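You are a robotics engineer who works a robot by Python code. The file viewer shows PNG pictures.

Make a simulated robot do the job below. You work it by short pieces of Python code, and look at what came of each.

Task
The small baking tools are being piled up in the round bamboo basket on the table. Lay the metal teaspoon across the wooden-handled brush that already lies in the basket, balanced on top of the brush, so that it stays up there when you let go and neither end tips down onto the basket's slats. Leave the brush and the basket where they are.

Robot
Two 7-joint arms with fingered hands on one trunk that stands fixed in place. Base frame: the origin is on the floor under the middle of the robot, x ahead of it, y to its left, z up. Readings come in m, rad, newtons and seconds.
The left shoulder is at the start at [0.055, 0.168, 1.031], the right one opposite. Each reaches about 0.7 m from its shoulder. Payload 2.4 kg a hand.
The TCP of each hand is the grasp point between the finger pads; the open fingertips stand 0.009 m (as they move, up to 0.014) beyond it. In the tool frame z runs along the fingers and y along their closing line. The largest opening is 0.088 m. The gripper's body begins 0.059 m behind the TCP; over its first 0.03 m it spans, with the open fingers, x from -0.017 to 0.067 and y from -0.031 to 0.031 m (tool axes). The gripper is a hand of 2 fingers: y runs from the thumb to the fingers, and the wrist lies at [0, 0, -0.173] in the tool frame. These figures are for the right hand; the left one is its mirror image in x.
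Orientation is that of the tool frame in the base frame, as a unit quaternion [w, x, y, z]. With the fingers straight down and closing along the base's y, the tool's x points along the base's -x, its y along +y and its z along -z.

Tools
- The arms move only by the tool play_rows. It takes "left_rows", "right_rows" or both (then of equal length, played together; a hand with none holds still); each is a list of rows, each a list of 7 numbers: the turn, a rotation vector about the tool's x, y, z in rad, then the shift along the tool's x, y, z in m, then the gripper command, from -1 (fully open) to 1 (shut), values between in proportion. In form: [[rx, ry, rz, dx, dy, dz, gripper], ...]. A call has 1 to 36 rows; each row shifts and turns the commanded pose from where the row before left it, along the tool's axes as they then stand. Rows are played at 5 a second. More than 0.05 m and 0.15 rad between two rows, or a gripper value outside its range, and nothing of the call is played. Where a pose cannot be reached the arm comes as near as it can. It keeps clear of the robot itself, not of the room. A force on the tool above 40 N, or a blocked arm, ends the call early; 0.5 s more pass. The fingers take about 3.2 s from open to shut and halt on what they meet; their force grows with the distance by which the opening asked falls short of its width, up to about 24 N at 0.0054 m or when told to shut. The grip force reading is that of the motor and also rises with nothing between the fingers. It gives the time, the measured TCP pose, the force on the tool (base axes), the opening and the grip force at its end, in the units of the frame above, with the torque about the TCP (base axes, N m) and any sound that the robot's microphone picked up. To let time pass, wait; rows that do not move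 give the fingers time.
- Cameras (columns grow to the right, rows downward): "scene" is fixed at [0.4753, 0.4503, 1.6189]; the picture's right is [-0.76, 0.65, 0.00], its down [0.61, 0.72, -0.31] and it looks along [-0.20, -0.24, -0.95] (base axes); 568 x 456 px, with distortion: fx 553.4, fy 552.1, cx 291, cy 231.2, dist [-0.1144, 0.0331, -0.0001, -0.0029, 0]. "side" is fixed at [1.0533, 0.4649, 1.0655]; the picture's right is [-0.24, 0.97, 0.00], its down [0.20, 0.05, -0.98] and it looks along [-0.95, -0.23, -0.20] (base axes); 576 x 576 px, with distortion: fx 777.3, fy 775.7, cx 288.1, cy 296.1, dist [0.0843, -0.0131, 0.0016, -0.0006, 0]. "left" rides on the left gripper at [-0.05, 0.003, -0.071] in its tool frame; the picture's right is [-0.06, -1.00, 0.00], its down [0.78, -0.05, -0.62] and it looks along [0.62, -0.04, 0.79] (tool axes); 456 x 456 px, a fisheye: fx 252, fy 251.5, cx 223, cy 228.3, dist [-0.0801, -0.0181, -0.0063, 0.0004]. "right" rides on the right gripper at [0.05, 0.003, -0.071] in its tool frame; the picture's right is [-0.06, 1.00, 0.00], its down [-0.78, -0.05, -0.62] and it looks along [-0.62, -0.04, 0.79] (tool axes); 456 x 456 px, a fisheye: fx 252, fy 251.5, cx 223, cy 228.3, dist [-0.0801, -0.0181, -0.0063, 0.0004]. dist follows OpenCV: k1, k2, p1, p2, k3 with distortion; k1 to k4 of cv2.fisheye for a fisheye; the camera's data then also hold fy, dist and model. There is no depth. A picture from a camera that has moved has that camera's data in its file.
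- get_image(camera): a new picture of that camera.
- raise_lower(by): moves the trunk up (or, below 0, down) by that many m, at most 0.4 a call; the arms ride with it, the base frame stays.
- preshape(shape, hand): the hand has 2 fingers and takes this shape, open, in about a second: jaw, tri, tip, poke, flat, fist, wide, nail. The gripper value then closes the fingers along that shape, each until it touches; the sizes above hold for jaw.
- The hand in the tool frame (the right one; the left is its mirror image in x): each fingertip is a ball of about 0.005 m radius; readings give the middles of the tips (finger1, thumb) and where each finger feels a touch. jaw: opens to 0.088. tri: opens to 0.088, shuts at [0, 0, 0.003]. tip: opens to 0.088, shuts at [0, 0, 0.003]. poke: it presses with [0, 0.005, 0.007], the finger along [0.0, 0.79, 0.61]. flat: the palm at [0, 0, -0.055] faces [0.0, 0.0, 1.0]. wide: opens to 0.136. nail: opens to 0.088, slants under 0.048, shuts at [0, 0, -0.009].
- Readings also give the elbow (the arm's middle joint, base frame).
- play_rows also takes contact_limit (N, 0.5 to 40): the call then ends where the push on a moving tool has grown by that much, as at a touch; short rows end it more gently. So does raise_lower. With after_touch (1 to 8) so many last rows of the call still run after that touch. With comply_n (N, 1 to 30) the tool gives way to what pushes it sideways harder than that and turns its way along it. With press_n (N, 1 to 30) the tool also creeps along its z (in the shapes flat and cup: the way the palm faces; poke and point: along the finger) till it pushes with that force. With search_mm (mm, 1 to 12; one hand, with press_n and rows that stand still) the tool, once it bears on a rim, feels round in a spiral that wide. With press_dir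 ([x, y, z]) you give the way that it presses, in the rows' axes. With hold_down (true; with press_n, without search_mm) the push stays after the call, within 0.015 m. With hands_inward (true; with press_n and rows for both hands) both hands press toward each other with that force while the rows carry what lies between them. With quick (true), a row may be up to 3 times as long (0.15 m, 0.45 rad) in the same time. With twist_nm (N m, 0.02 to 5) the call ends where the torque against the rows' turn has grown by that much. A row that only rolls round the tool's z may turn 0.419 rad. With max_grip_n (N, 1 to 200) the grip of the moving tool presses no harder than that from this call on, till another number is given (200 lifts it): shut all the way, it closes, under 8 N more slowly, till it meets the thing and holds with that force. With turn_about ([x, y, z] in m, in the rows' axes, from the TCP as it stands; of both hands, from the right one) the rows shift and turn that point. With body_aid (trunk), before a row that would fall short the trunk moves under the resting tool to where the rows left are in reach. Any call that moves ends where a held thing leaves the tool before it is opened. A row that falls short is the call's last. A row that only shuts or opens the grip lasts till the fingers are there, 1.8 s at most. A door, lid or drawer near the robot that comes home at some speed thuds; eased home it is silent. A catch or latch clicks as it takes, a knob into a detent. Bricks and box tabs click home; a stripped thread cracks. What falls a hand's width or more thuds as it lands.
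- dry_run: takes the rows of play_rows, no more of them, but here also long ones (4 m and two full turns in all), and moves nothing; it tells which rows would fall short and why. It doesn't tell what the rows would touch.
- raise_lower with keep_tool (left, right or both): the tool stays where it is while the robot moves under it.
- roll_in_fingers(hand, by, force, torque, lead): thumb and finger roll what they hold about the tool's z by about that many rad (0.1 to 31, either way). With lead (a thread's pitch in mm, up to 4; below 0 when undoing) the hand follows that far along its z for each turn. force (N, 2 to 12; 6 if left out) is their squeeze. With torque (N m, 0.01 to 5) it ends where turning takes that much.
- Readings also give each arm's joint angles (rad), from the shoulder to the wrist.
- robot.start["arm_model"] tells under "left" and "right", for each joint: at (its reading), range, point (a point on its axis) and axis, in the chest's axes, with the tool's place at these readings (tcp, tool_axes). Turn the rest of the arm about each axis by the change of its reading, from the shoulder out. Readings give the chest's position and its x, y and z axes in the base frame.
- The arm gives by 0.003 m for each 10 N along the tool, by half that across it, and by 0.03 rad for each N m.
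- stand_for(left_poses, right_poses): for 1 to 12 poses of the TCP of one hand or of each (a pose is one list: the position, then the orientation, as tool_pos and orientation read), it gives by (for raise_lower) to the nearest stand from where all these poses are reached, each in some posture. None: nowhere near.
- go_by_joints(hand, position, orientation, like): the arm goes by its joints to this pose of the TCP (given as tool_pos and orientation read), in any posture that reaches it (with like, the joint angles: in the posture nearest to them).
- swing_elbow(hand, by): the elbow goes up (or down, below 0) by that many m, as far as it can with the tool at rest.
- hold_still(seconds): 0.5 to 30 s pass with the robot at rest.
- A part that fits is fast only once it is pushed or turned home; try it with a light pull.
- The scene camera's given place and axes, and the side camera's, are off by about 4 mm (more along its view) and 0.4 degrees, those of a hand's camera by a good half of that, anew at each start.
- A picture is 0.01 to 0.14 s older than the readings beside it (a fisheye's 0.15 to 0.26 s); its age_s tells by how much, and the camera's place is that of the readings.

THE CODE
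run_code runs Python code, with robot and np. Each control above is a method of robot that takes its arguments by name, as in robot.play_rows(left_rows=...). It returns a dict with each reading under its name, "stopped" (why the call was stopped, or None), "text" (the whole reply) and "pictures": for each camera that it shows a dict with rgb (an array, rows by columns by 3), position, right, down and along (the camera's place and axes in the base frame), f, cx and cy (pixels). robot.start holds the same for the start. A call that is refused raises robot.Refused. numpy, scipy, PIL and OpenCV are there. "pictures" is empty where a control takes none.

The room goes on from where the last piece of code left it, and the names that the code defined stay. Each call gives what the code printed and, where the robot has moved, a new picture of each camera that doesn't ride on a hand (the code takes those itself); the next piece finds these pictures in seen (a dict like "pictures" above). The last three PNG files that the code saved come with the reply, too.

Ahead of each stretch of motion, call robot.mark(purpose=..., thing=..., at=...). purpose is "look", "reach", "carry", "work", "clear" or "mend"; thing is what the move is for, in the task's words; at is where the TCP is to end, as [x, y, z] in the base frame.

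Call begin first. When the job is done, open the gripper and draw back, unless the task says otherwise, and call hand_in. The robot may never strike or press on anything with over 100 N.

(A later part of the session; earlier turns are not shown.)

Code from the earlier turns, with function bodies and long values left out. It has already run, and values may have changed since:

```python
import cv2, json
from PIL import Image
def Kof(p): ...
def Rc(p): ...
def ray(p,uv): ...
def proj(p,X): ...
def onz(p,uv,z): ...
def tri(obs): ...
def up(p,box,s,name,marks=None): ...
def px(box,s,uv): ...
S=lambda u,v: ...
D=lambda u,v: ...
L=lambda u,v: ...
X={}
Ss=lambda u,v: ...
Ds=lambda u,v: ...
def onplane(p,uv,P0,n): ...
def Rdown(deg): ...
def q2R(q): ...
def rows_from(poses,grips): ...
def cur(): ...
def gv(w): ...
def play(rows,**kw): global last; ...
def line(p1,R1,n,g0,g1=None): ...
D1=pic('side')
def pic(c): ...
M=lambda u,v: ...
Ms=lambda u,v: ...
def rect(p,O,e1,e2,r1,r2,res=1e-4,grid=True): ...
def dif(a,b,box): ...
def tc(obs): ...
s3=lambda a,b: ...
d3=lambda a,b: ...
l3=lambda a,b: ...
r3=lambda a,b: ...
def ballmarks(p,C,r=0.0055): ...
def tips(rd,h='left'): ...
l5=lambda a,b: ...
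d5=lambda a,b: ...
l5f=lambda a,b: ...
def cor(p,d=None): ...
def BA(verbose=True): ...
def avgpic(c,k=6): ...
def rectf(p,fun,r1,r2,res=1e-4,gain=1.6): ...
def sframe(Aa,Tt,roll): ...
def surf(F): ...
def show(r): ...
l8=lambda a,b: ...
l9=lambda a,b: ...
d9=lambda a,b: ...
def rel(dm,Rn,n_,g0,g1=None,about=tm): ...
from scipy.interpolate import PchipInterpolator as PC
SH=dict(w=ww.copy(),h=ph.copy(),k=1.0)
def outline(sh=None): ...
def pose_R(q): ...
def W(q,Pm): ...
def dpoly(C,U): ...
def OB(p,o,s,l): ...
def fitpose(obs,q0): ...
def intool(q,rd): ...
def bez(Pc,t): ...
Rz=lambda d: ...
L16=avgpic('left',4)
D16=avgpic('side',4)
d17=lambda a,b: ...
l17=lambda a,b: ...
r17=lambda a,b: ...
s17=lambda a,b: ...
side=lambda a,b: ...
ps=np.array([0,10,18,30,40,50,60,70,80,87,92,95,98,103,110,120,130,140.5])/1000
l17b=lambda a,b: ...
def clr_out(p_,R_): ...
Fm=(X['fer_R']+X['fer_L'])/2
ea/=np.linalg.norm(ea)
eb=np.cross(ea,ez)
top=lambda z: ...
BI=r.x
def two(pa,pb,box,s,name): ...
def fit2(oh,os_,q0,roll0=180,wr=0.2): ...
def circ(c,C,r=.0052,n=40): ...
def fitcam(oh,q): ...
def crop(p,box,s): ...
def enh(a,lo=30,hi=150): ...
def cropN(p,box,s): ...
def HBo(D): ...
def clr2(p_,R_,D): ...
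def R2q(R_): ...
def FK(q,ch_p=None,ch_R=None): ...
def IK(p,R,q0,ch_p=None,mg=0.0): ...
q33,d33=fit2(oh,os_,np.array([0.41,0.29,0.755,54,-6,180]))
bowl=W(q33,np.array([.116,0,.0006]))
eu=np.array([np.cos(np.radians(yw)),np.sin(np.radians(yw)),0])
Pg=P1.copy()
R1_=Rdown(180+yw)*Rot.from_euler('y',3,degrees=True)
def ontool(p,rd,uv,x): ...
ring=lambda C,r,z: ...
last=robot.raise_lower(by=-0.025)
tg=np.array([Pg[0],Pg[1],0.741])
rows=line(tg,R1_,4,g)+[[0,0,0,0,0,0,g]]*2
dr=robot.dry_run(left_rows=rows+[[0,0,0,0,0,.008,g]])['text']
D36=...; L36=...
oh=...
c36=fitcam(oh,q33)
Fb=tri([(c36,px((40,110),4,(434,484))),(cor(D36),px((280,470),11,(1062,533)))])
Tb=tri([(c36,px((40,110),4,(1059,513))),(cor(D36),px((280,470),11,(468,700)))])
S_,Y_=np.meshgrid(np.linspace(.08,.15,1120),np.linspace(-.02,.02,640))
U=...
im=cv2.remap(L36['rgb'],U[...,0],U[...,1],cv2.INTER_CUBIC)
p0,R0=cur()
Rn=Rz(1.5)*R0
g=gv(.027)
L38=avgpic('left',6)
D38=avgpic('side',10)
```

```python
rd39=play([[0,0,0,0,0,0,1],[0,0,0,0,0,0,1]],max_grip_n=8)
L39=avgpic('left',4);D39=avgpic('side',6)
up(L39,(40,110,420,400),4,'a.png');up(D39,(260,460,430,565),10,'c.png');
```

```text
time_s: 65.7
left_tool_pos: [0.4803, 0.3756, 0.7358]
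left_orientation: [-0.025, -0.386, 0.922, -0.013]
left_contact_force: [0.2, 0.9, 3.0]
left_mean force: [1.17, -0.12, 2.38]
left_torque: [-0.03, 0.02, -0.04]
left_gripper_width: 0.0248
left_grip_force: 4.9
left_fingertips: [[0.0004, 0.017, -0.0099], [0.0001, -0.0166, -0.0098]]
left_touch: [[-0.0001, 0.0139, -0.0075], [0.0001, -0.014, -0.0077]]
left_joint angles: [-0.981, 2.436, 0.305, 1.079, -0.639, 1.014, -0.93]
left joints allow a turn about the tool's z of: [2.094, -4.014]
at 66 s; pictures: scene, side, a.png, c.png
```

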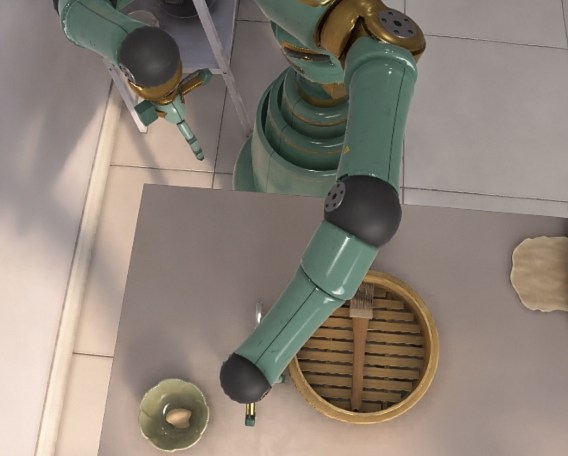

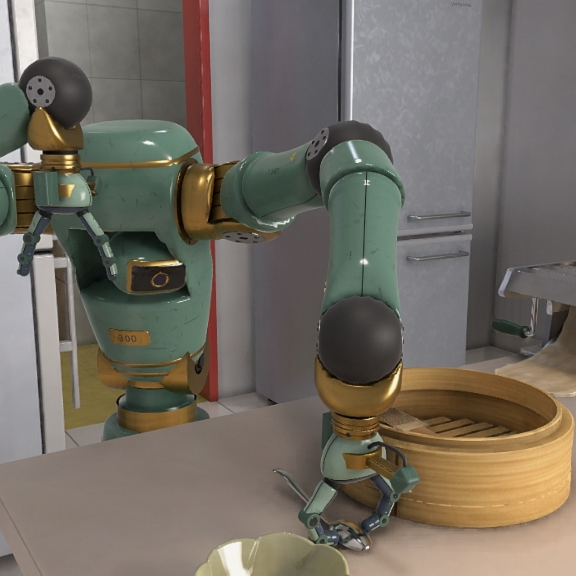

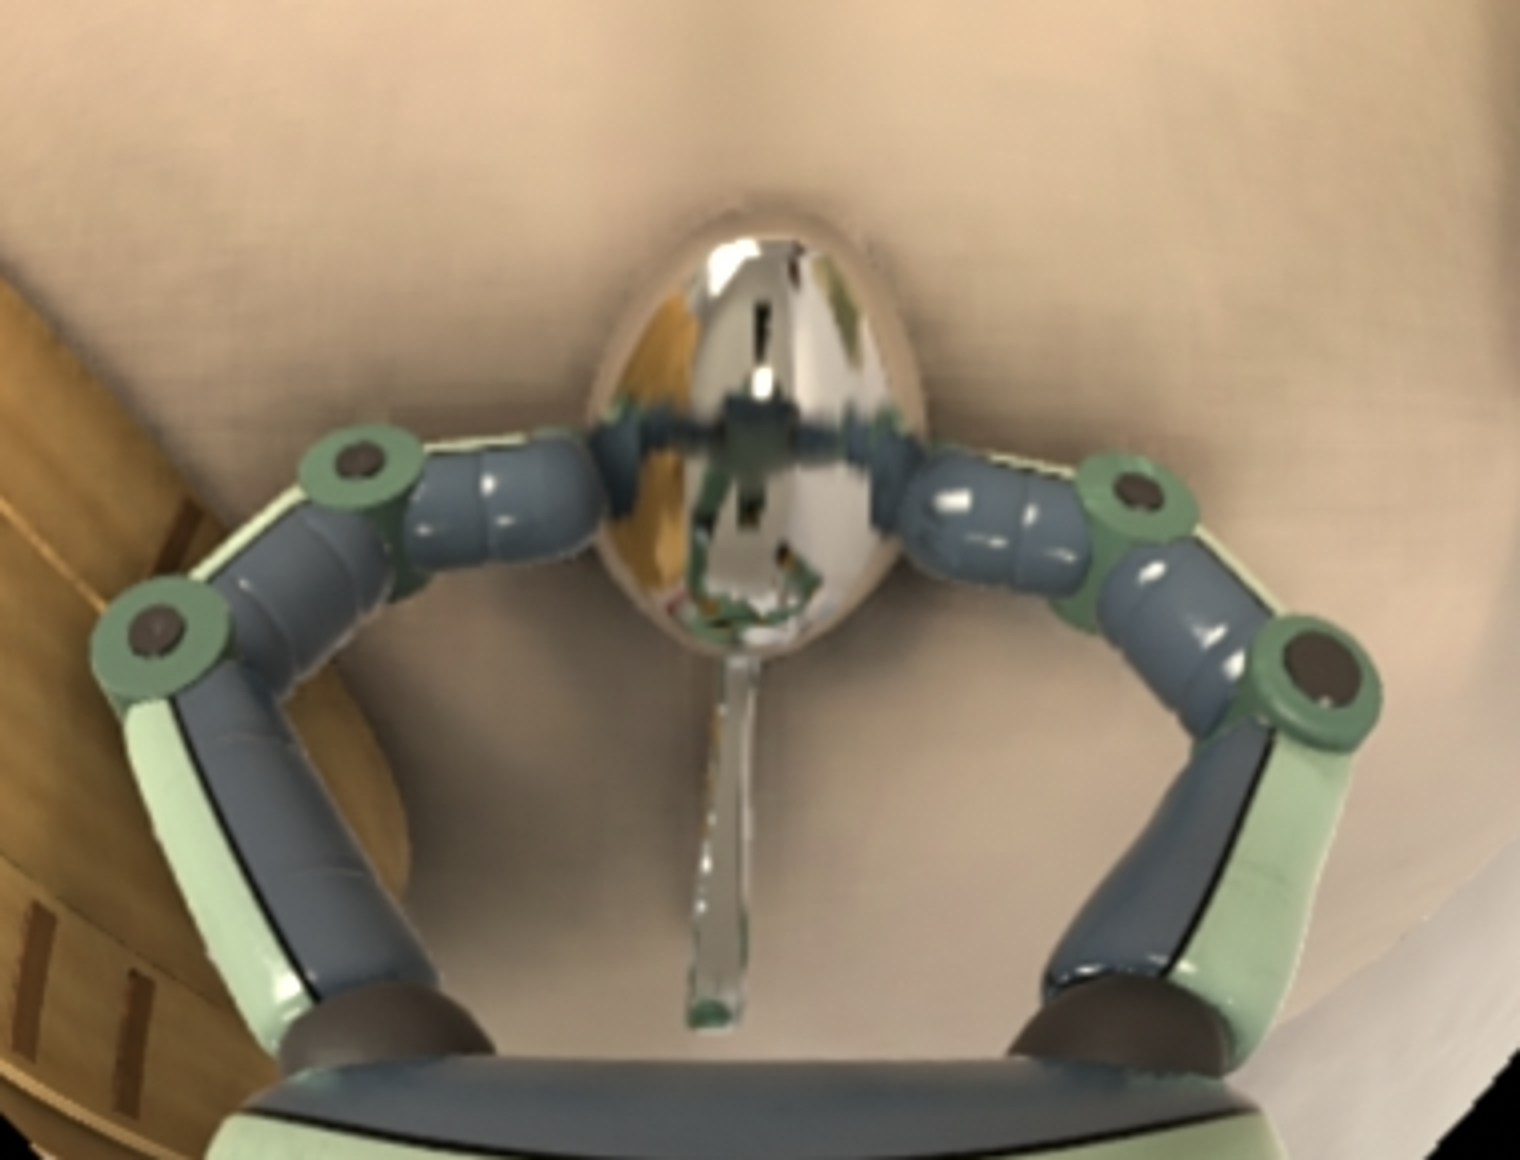

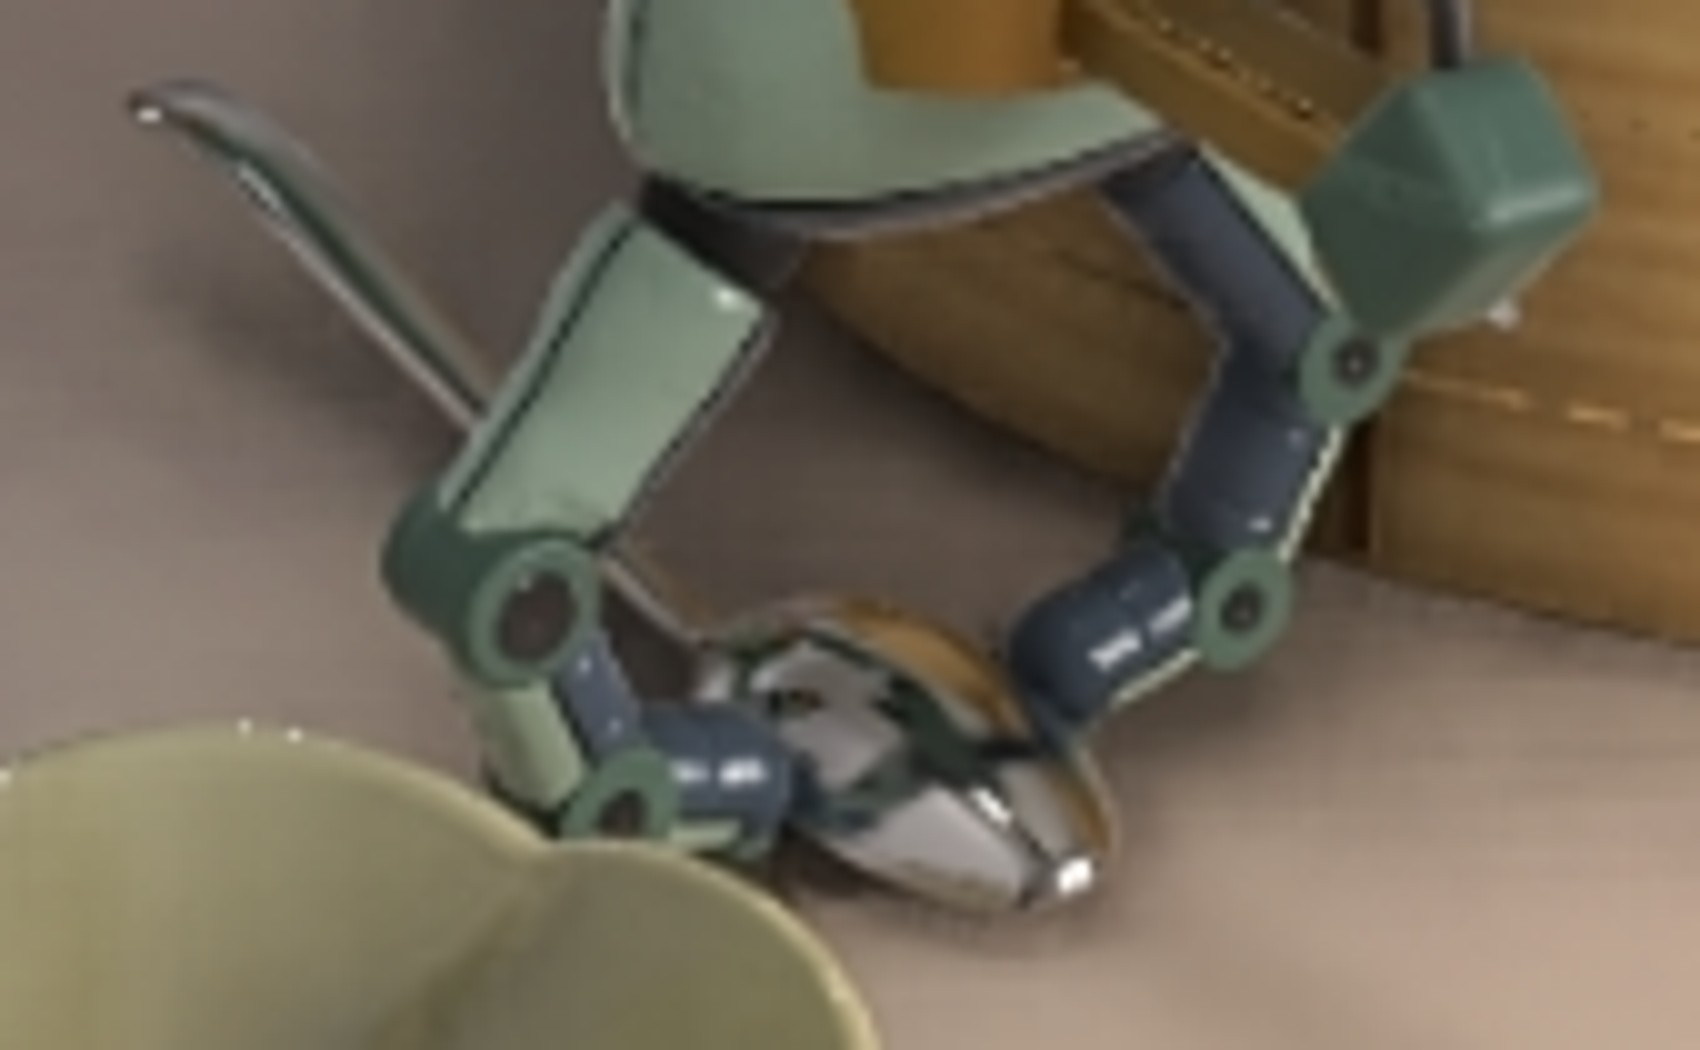

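```python
p0,R0=cur()
robot.mark(purpose='carry',thing='metal teaspoon',at=[float(v) for v in p0+[0,0,.011]])
rd40=play(rel([0,0,.011],R0,4,1)+[[0,0,0,0,0,0,1]]*2)
L40=avgpic('left',4);D40=avgpic('side',6)
up(L40,(40,110,420,400),4,'a.png');up(D40,(260,460,430,565),10,'c.png');
```

```text
time_s: 67.0
left_tool_pos: [0.4806, 0.3763, 0.7462]
left_orientation: [-0.025, -0.386, 0.922, -0.013]
left_contact_force: [-0.3, -0.3, -0.2]
left_mean force: [0.06, -0.17, -0.08]
left_torque: [-0.02, 0.04, 0.0]
left_gripper_width: 0.0236
left_grip_force: 4.5
left_fingertips: [[0.0006, 0.017, -0.0096], [-0.0002, -0.017, -0.0099]]
left_touch: [[0.0013, 0.0138, -0.0062], [0.0006, -0.0141, -0.0058]]
left_joint angles: [-0.953, 2.435, 0.298, 1.087, -0.642, 1.031, -0.927]
left joints allow a turn about the tool's z of: [2.269, -4.014]
at 67 s; pictures: scene, side, a.png, c.png
```

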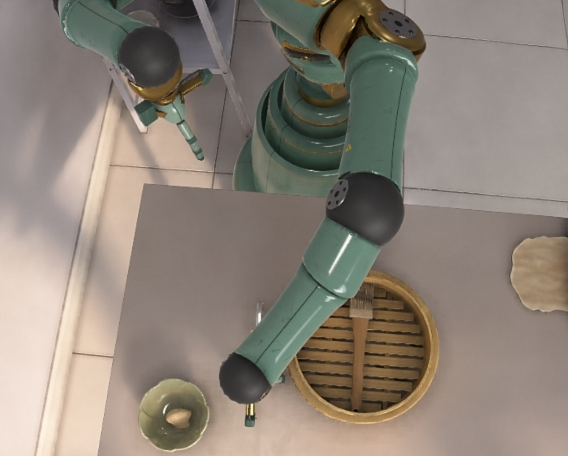

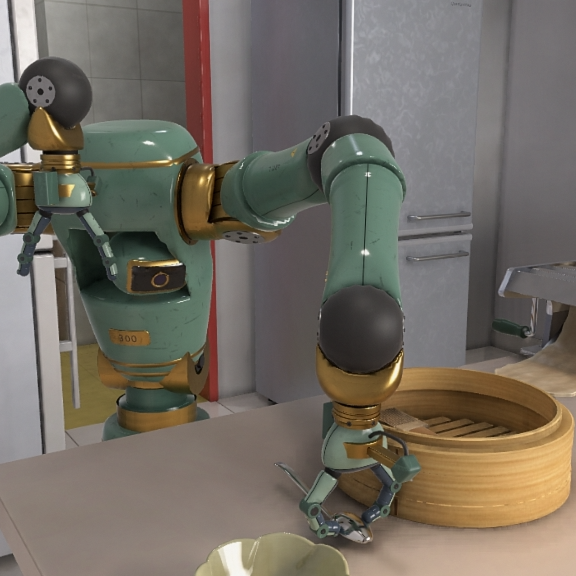

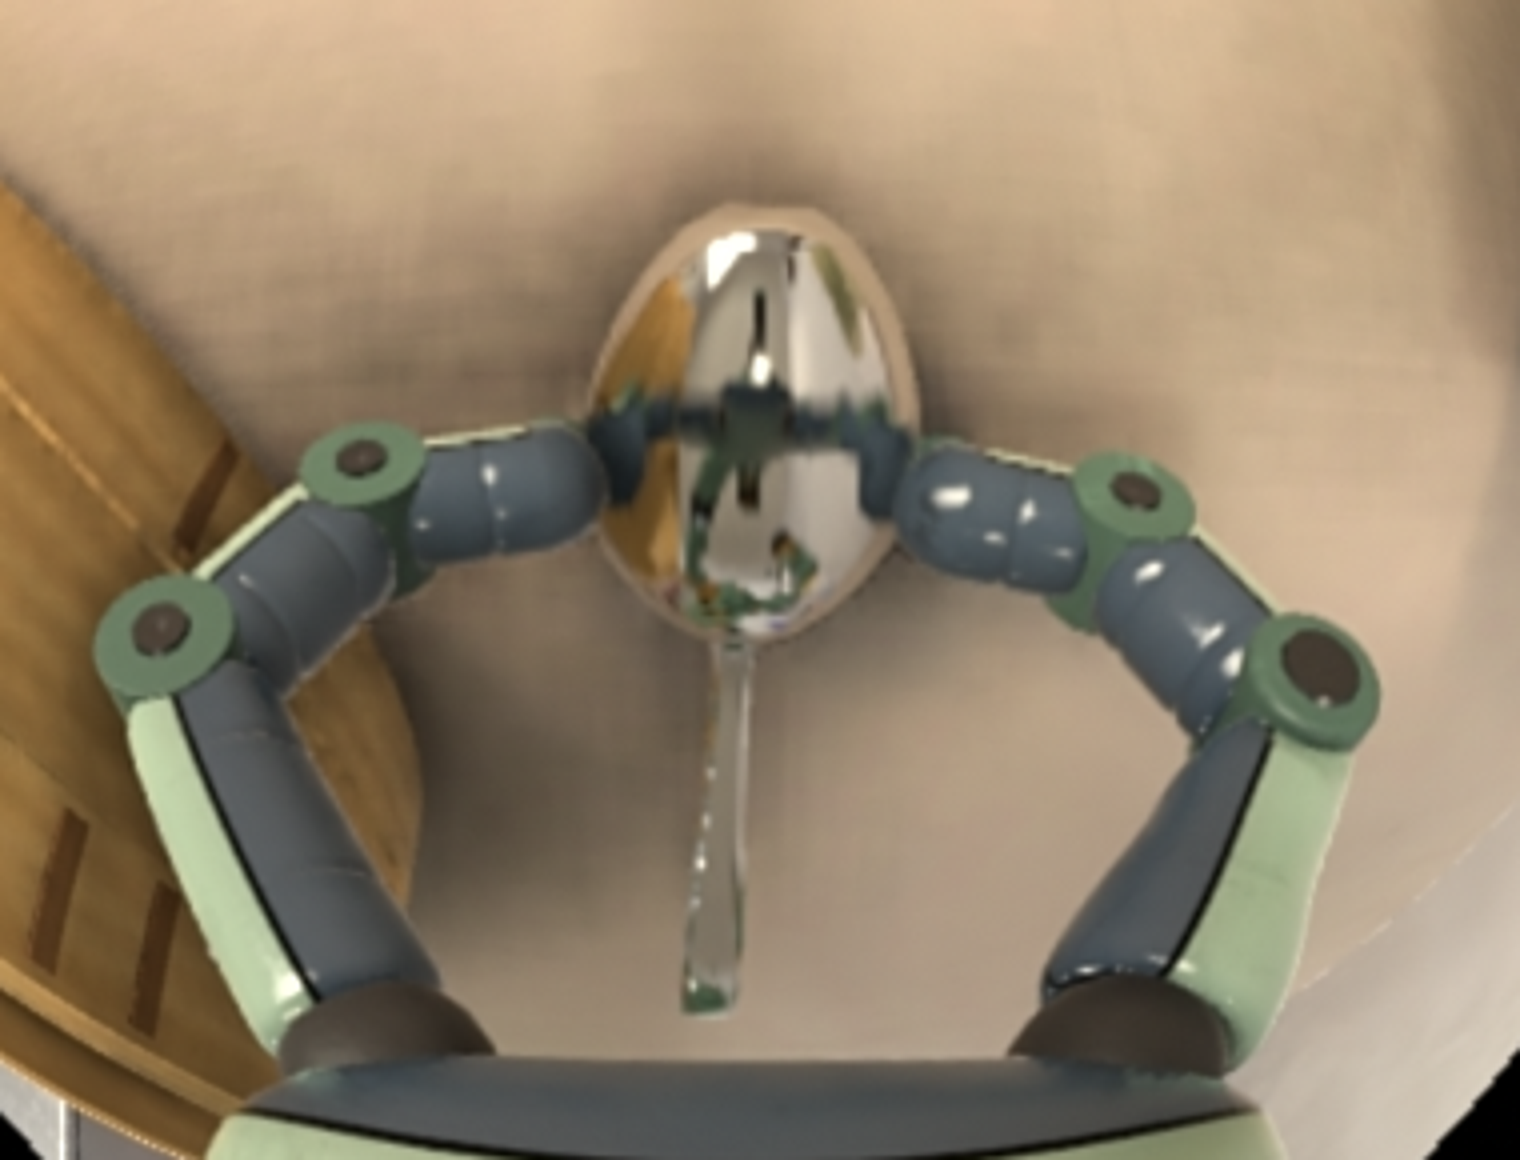

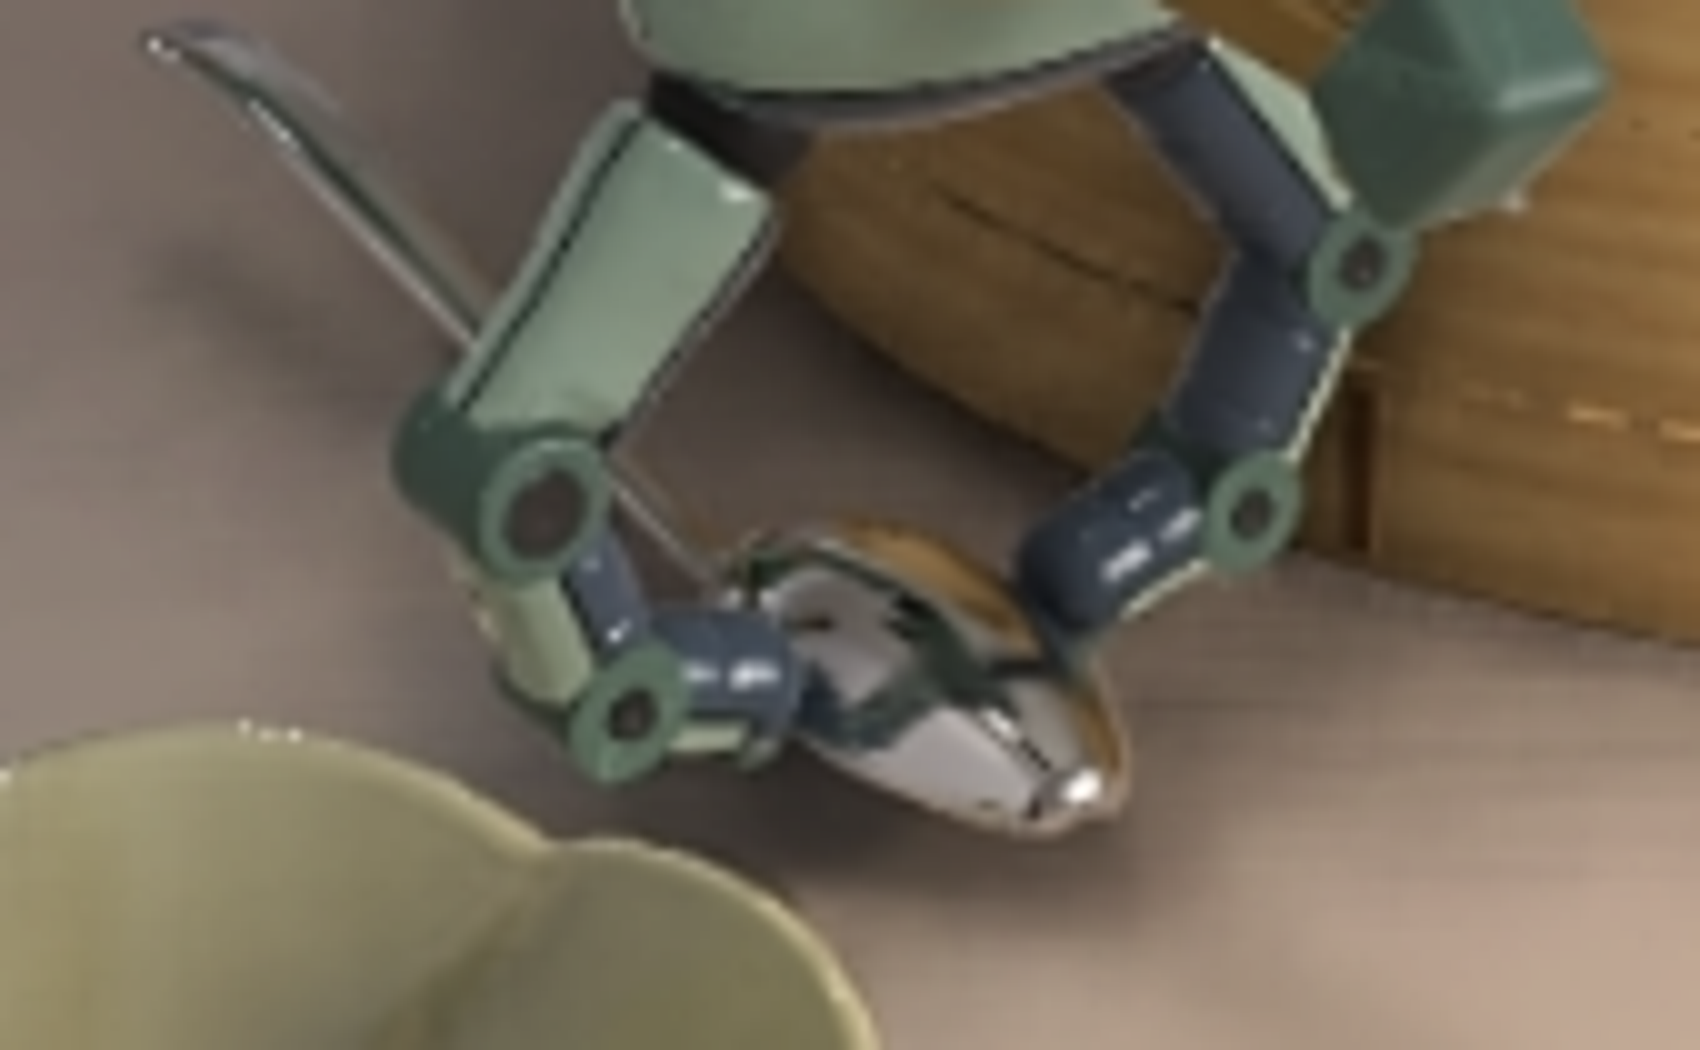

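```python
last=robot.hold_still(seconds=1.5);show(last);rd41=last
L41=avgpic('left',4);D41=avgpic('side',6)
up(L41,(40,110,420,400),4,'a.png');up(D41,(260,460,430,565),10,'c.png');
def shift(a,b,box):
    A=cv2.cvtColor(a['rgb'],cv2.COLOR_RGB2GRAY).astype(np.float32);B=cv2.cvtColor(b['rgb'],cv2.COLOR_RGB2GRAY).astype(np.float32)
    x0,y0,x1,y1=box;M=np.array([[1,0,x0],[0,1,y0]],np.float32)
    try: c,M=cv2.findTransformECC(A[y0:y1,x0:x1],B,M,cv2.MOTION_TRANSLATION,(3,200,1e-6),None,3)
    except Exception as e: return None
    return np.round([M[0,2]-x0,M[1,2]-y0,c],2)
BX={'tip':(210,156,252,178),'neck':(208,250,245,280),'end':(206,350,228,370),'f1':(150,212,190,252),'th':(265,218,305,258)}
for k,b in BX.items(): print(k,shift(L39,L40,b),shift(L40,L41,b))
for k,b in {'end':(270,458,292,476),'tip':(355,528,376,546),'hand':(300,500,325,535)}.items(): print(k,shift(D40,D41,b))
```

```text
time_s: 68.5
left_tool_pos: [0.4805, 0.3763, 0.7462]
left_orientation: [-0.025, -0.386, 0.922, -0.013]
left_contact_force: [0.1, 0.8, -1.0]
left_mean force: [0.1, -0.01, -0.35]
left_torque: [0.01, 0.01, -0.03]
left_gripper_width: 0.0232
left_grip_force: 5.3
left_fingertips: [[0.0006, 0.017, -0.0096], [-0.0002, -0.017, -0.0099]]
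left_touch: [[0.0015, 0.0134, -0.0062], [0.0013, -0.0146, -0.0062]]
left_joint angles: [-0.953, 2.435, 0.298, 1.087, -0.642, 1.031, -0.927]
tip [-0.55 -2.71  0.81] [0.25 0.   1.  ]
neck [-0.61 -3.33  0.9 ] [ 0.   -0.02  0.98]
end [-1.23 -3.53  0.97] [ 0.07 -0.17  0.99]
f1 [ 0.03 -2.41  0.85] [0.26 0.06 1.  ]
th [-0.69 -1.19  0.91] [ 0.13 -0.07  1.  ]
end [0.23 0.23 0.97]
tip [-0.1   0.15  1.  ]
hand [-0.04  0.08  1.  ]
at 69 s; pictures: scene, side, a.png, c.png
```

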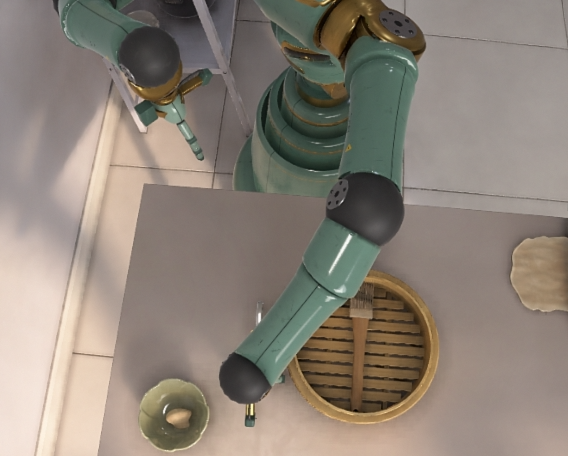

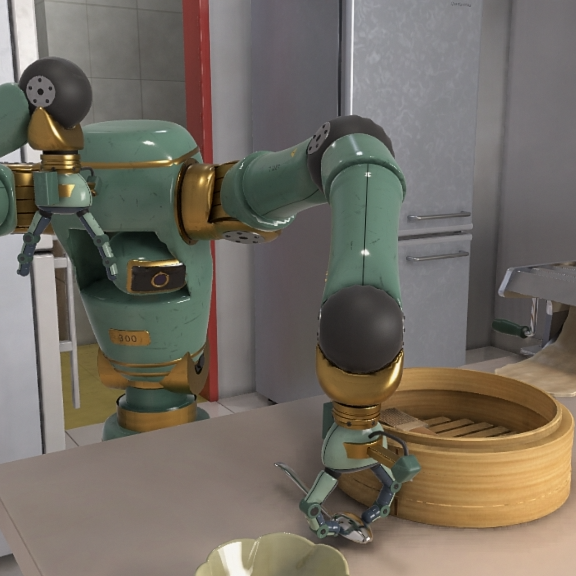

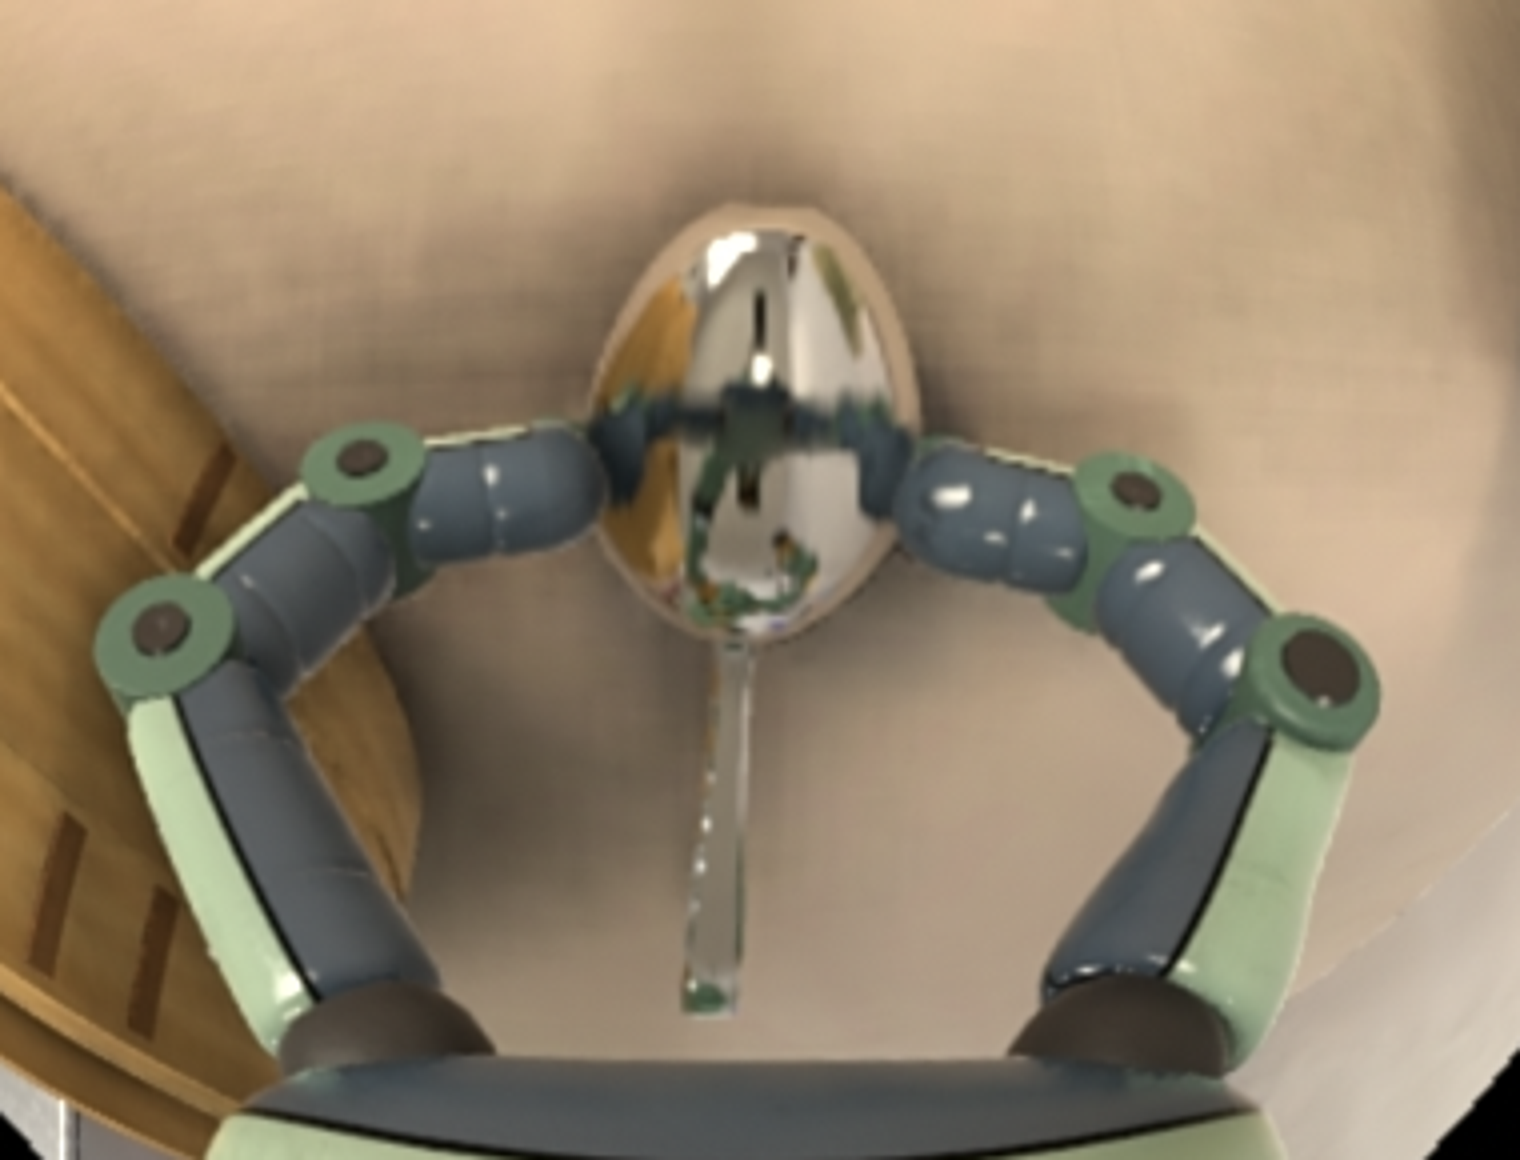

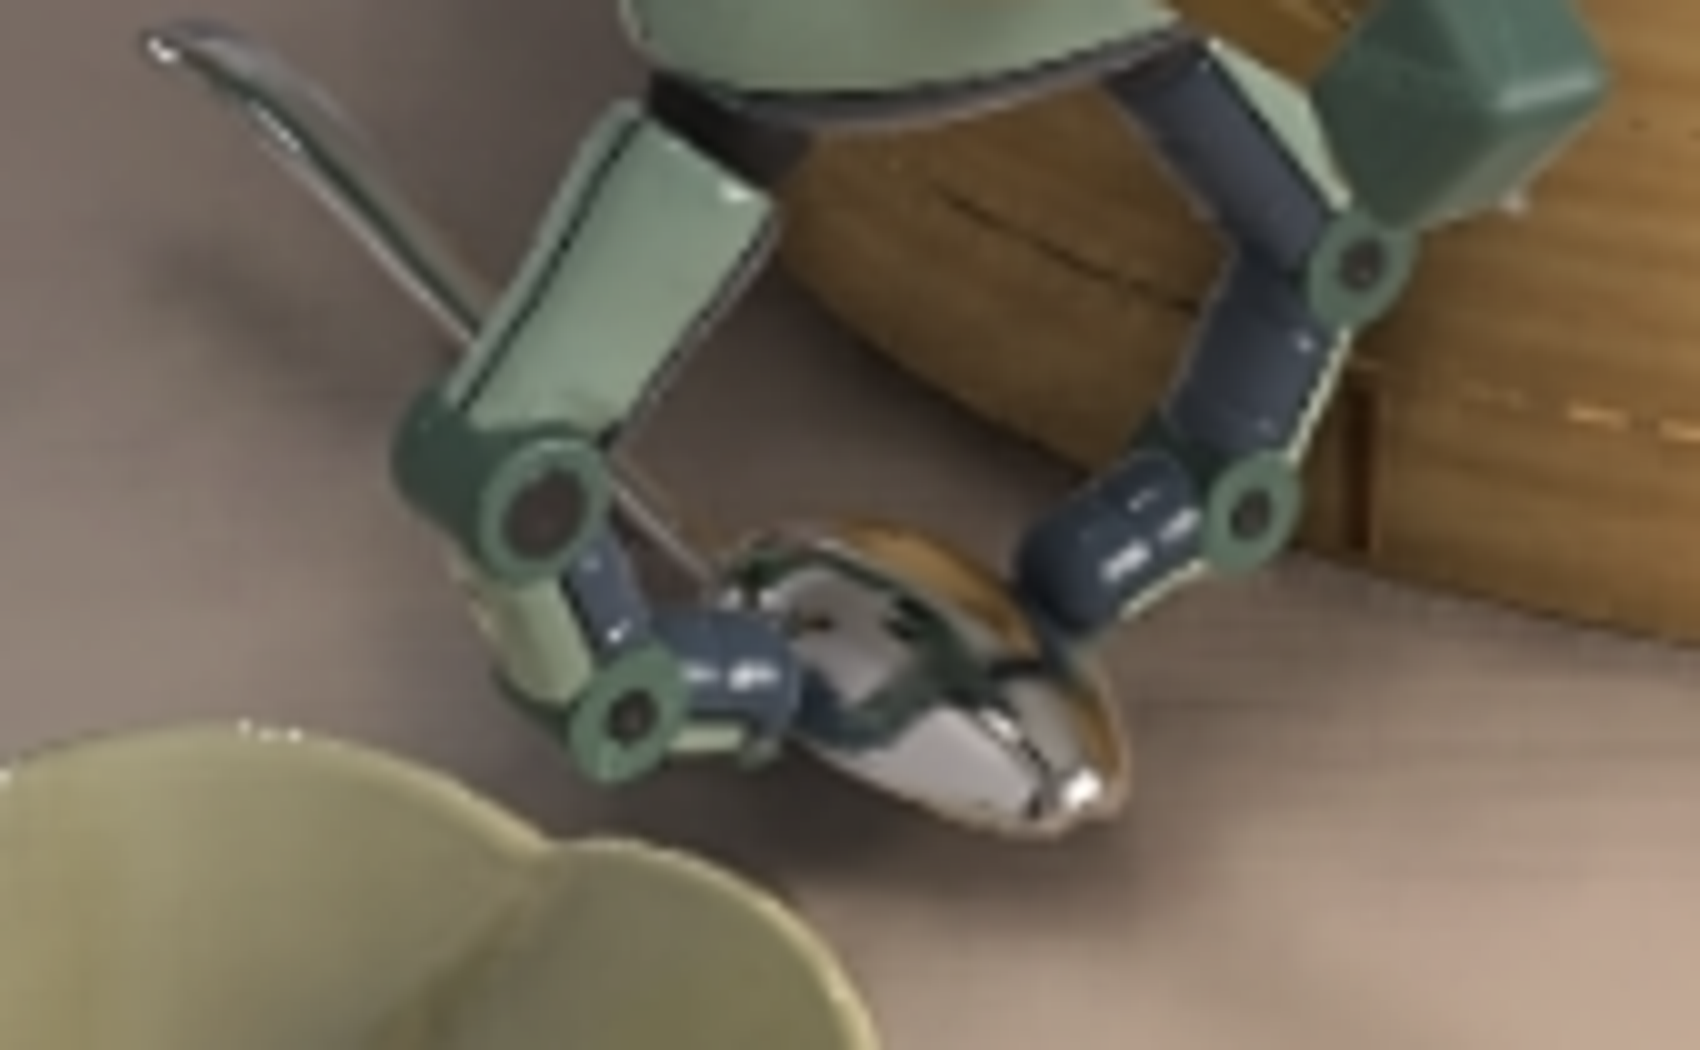

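```python
oh=OB(L41,(40,110),4,[(770,207),(700,222),(645,275),(606,345),(588,410),(603,545),(645,605),(710,660),(702,760),(690,880),(681,1005),(738,1005),(745,880),(749,760),(756,660),(830,610),(880,545),(920,420),(908,335),(870,260),(825,215),(708,1020)])
os_=OB(D41,(260,460),10,[(140,38),(190,20),(270,55),(370,160),(450,265),(200,85),(300,170),(440,325),(650,530),(690,505),(830,765),(920,815),(1030,841),(1110,815)])
q41,d41=fit2(oh,os_,np.array([0.40,0.293,0.763,45.5,-5,180]))
qq=q41.copy();qq[:3]-=d41;intool(qq,rd41);intool(q41,rd41)
c41=cor(L41);c41['position']=c41['position']+d41
up(L41,(40,110,420,400),4,'a.png',proj(c41,W(q41,outline())));
Fb=tri([(c41,px((40,110),4,(547,488))),(cor(D41),px((260,460),10,(1078,568)))]);Tb=tri([(c41,px((40,110),4,(957,510))),(cor(D41),px((260,460),10,(738,678)))]);print(Fb,Tb)
for B in (Tb[0],Fb[0],(Tb[0]+Fb[0])/2): print(pose_R(q41).inv().apply(B-q41[:3]))
K1=tri([(c41,px((40,110),4,(161,629))),(cor(D41),px((260,460),10,(1362,266)))]);K2=tri([(c41,px((40,110),4,(362,457))),(cor(D41),px((260,460),10,(1251,511)))]);K3=tri([(c41,px((40,110),4,(1320,667))),(cor(D41),px((260,460),10,(546,506)))]);K4=tri([(c41,px((40,110),4,(1135,490))),(cor(D41),px((260,460),10,(630,714)))])
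p0,R0=cur()
for K in (K1,K2,K3,K4): print(K[1],'spoon',pose_R(q41).inv().apply(K[0]-q41[:3]),'tool',R0.inv().apply(K[0]-p0))
print(X.keys() if isinstance(X,dict) else X)
S41=avgpic('scene',12);up(S41,(280,262,445,430),7,'b.png');
```

```text
[  0.4009   0.2924   0.7613  45.8279  -5.7725 180.9316   0.0002   0.0012  -0.0006] 1.38
in tool: end [ 0.1173 -0.0029 -0.0092] yaw,pitch,roll [   0.412    -2.5523 -178.8226]
in tool: end [ 0.1163 -0.0022 -0.0086] yaw,pitch,roll [   0.412    -2.5523 -178.8226]
(array([0.471 , 0.3882, 0.7546]), [array([0.1, 0.3]), array([0.1, 0.1])]) (array([0.4942, 0.3641, 0.754 ]), [array([0.1, 0.3]), array([0.1, 0.1])])
[ 0.1165  0.0169 -0.0047]
[ 0.1177 -0.0165 -0.0049]
[ 0.1171  0.0002 -0.0048]
[array([0.1, 0.2]), array([0.1, 0. ])] spoon [ 0.1236 -0.0393 -0.0295] tool [-0.0083  0.0373 -0.0334]
[array([0.4, 0.6]), array([0.2, 0.1])] spoon [ 0.1229 -0.0302 -0.009 ] tool [-0.0068  0.0287 -0.0127]
[array([0.1, 2. ]), array([0.3, 0.7])] spoon [ 0.1211  0.0397 -0.0294] tool [-0.0063 -0.0416 -0.0318]
[array([0.3, 1.3]), array([0.3, 0.5])] spoon [ 0.1214  0.0308 -0.0085] tool [-0.0056 -0.0323 -0.0111]
dict_keys(['fer_R', 'fer_L', 'bri_R', 'bri_L', 'hole', 'slat3R', 'slat2R', 'slat4R', 'slat11R', 'slat10R', 'slat11L', 'slat2L', 'slat1L', 'hend', 'neck', 'btip', 'corner', 'm1', 'm2', 'm3', 'm4', 'm5', 'm6', 'm7', 'm8', 'A2', 'N2', 'T2', 'A3', 'N3'])
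at 69 s; pictures: a.png, b.png
```

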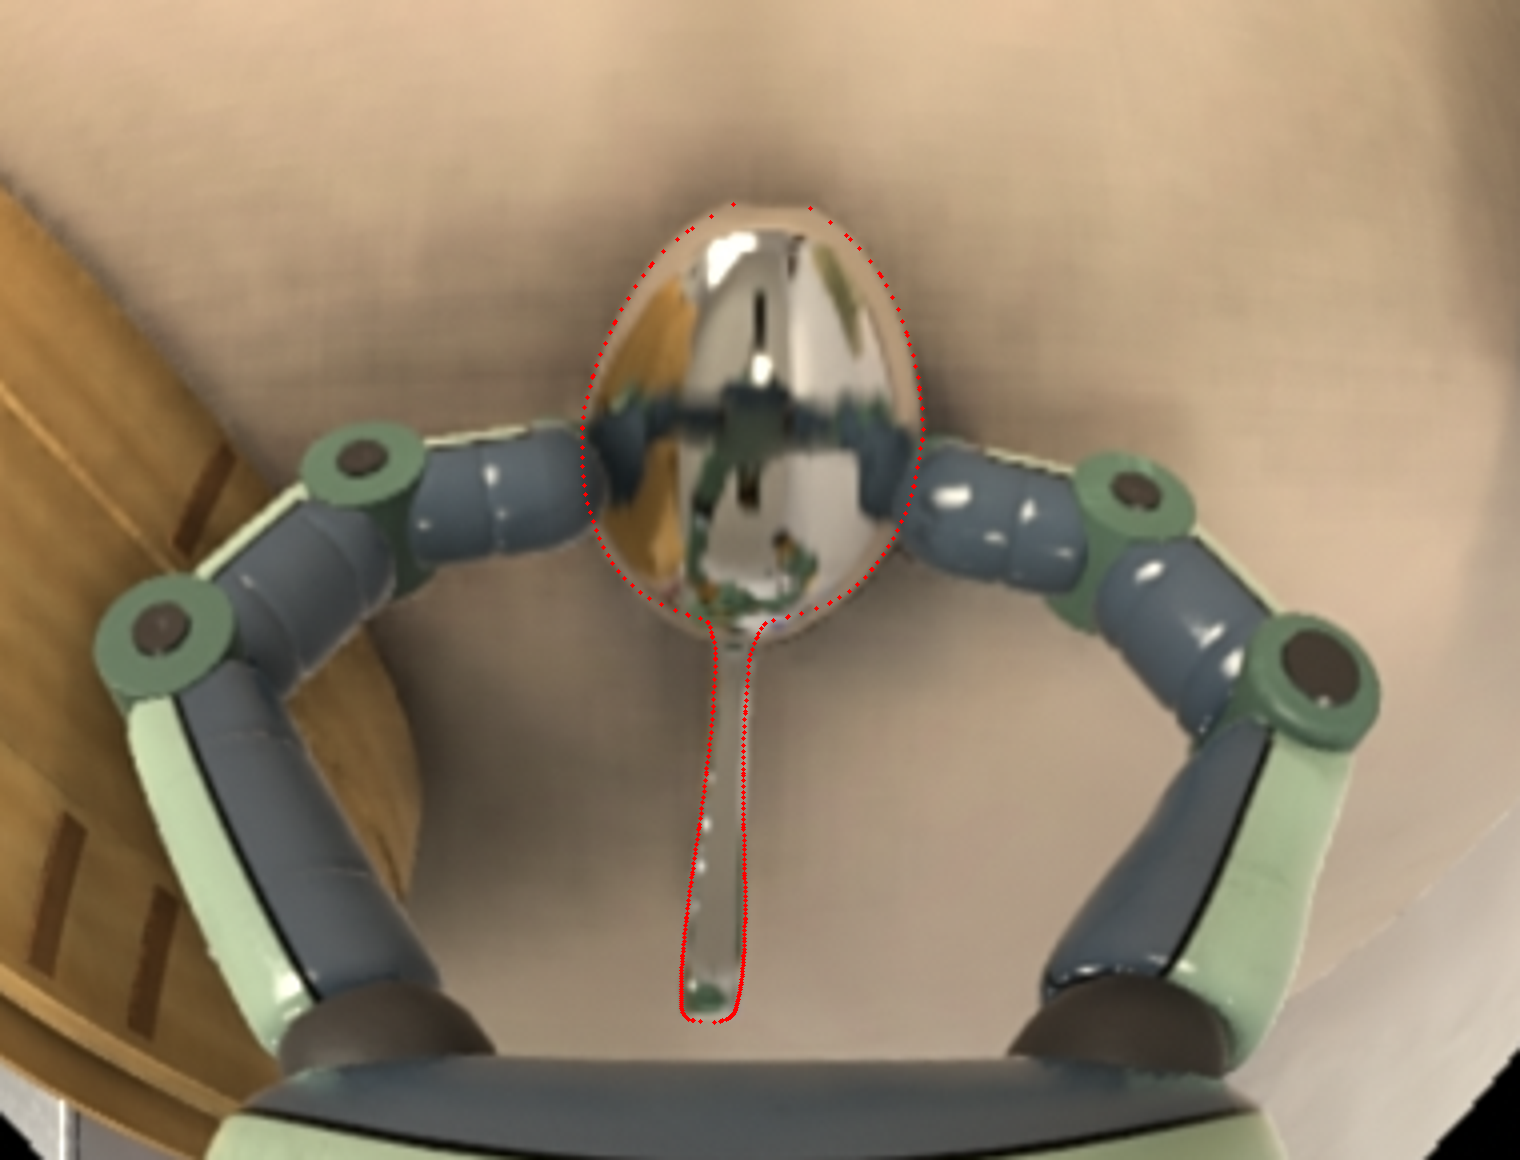

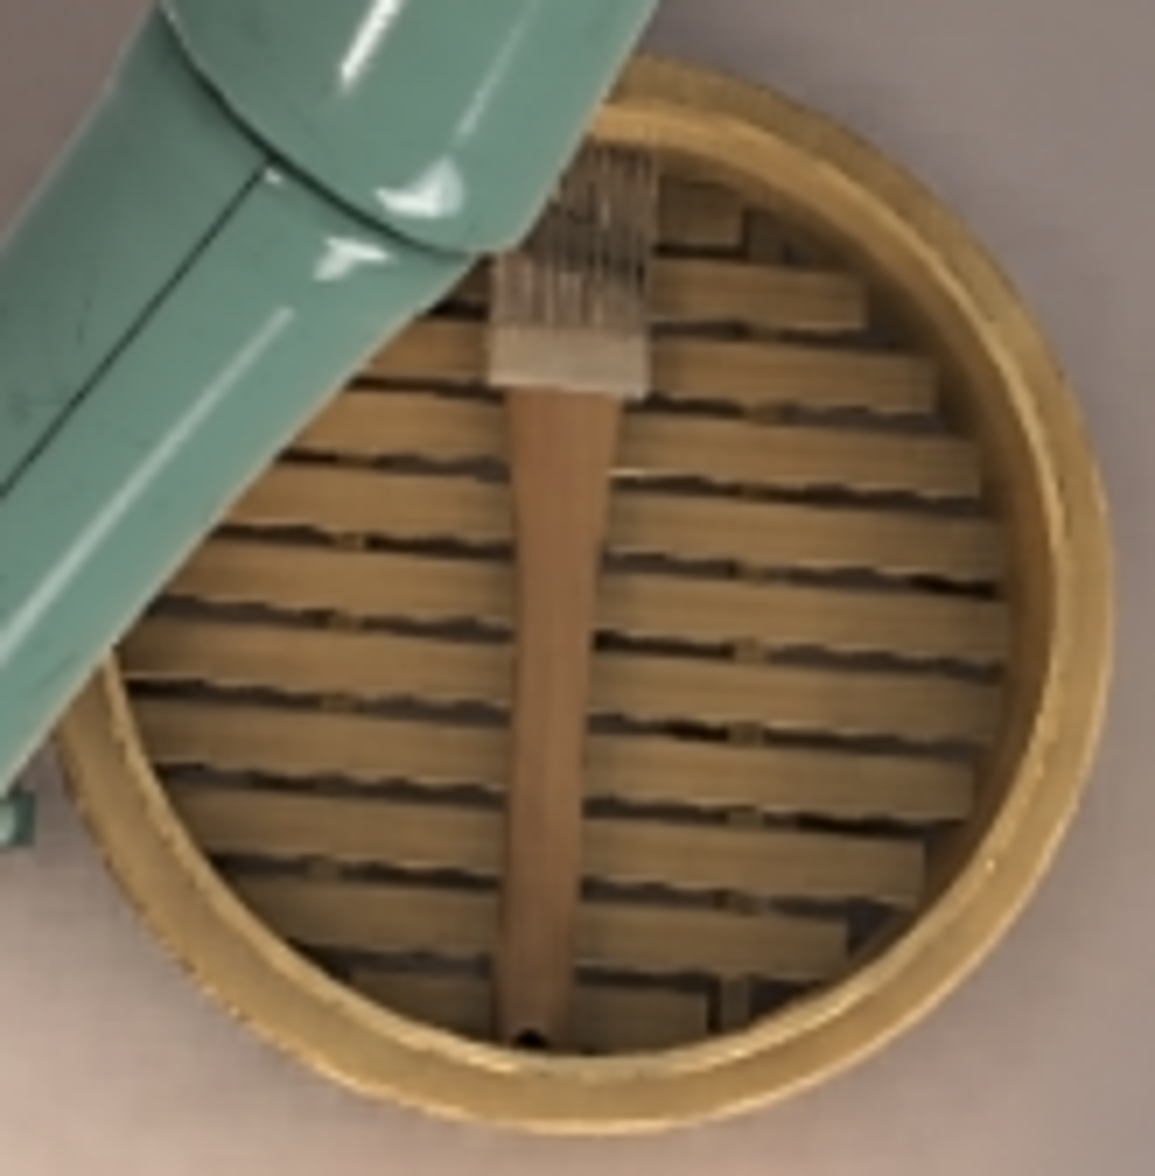

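```python
im=rectf(S41,top(0.7685),(-.06,.045),(-.03,.03),res=1e-4);im2=rectf(L16,top(0.7685),(-.06,.045),(-.03,.03),res=1e-4);Image.fromarray(np.vstack([im,im2])).save('n1.png')
up(D16,(355,395,455,445),14,'n2.png');up(D1,(355,395,455,445),14,'n3.png')
# hand points in the spoon's frame
t_=np.linspace(0,2*np.pi,24,endpoint=False)
def cyl(s,y,h,r,hw): return np.vstack([np.c_[s+e*hw+0*t_,y+r*np.cos(t_),h+r*np.sin(t_)] for e in (-1,1)])
HF1=np.vstack([cyl(.1178,-.0393,-.0295,.0065,.006),cyl(.1175,-.0302,-.009,.0056,.0055)])
def spoonq(th,a0,s0,pitch,roll,zn):
    es=np.sin(np.radians(th))*ea+np.cos(np.radians(th))*eb;yaw=np.degrees(np.arctan2(es[1],es[0]))
    q=np.r_[0,0,0,yaw,pitch,180+roll];nk=Fm+a0*ea+(0.088-s0)*es;nk[2]=zn;q[:3]=nk-pose_R(q).apply([.088,0,.0057]);return q
rr=lambda Q:np.linalg.norm(Q[:,:2]-BI[:2],axis=1)
for th in (12,16,20,25,30):
  for a0 in (-.004,0,.004):
    o=[]
    for s0 in (.094,.097):
      for roll in (0,6,10):
        q=spoonq(th,a0,s0,-9,roll,.769);o.append('%.1f/%.1f'%(1000*(.097-rr(W(q,HF1)).max()),1000*(.097-rr(W(q,outline())).max())))
    print(th,a0,o)
```

```text
12 -0.004 ['1.4/4.4', '4.5/4.7', '6.8/4.9', '2.7/1.7', '5.9/2.0', '8.3/2.2']
12 0 ['-2.5/3.4', '0.7/3.7', '3.0/3.9', '-1.2/0.7', '2.1/1.1', '4.4/1.3']
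12 0.004 ['-6.3/2.2', '-3.1/2.6', '-0.8/2.8', '-5.1/-0.4', '-1.8/-0.1', '0.6/0.2']
16 -0.004 ['0.8/7.2', '3.8/7.5', '6.1/7.7', '2.2/4.5', '5.3/4.8', '7.6/5.0']
16 0 ['-3.2/6.4', '-0.1/6.7', '2.2/6.9', '-1.8/3.8', '1.4/4.1', '3.7/4.3']
16 0.004 ['-7.1/5.4', '-4.0/5.8', '-1.7/6.0', '-5.7/2.8', '-2.5/3.2', '-0.2/3.4']
20 -0.004 ['0.2/10.0', '3.2/10.3', '5.4/10.5', '1.7/7.3', '4.8/7.6', '7.0/7.8']
20 0 ['-3.7/9.4', '-0.7/9.8', '1.5/10.0', '-2.3/6.8', '0.8/7.1', '3.1/7.3']
20 0.004 ['-7.7/8.7', '-4.6/9.1', '-2.4/9.3', '-6.2/6.1', '-3.1/6.5', '-0.9/6.7']
25 -0.004 ['-0.3/13.5', '2.6/13.8', '4.7/14.0', '1.3/10.8', '4.2/11.1', '6.4/11.3']
25 0 ['-4.3/13.3', '-1.4/13.6', '0.8/13.8', '-2.7/10.6', '0.3/11.0', '2.5/11.2']
25 0.004 ['-8.2/12.9', '-5.3/13.2', '-3.2/13.5', '-6.7/10.3', '-3.7/10.7', '-1.5/10.9']
30 -0.004 ['-0.6/17.0', '2.2/17.3', '4.2/17.5', '1.0/14.3', '3.9/14.6', '6.0/14.8']
30 0 ['-4.6/16.8', '-1.8/17.1', '0.2/17.3', '-3.0/14.5', '-0.1/14.8', '2.0/15.0']
30 0.004 ['-8.6/13.3', '-5.8/13.6', '-3.7/13.8', '-7.0/14.5', '-4.1/14.9', '-2.0/15.1']
at 69 s; pictures: n1.png, n2.png, n3.png
```

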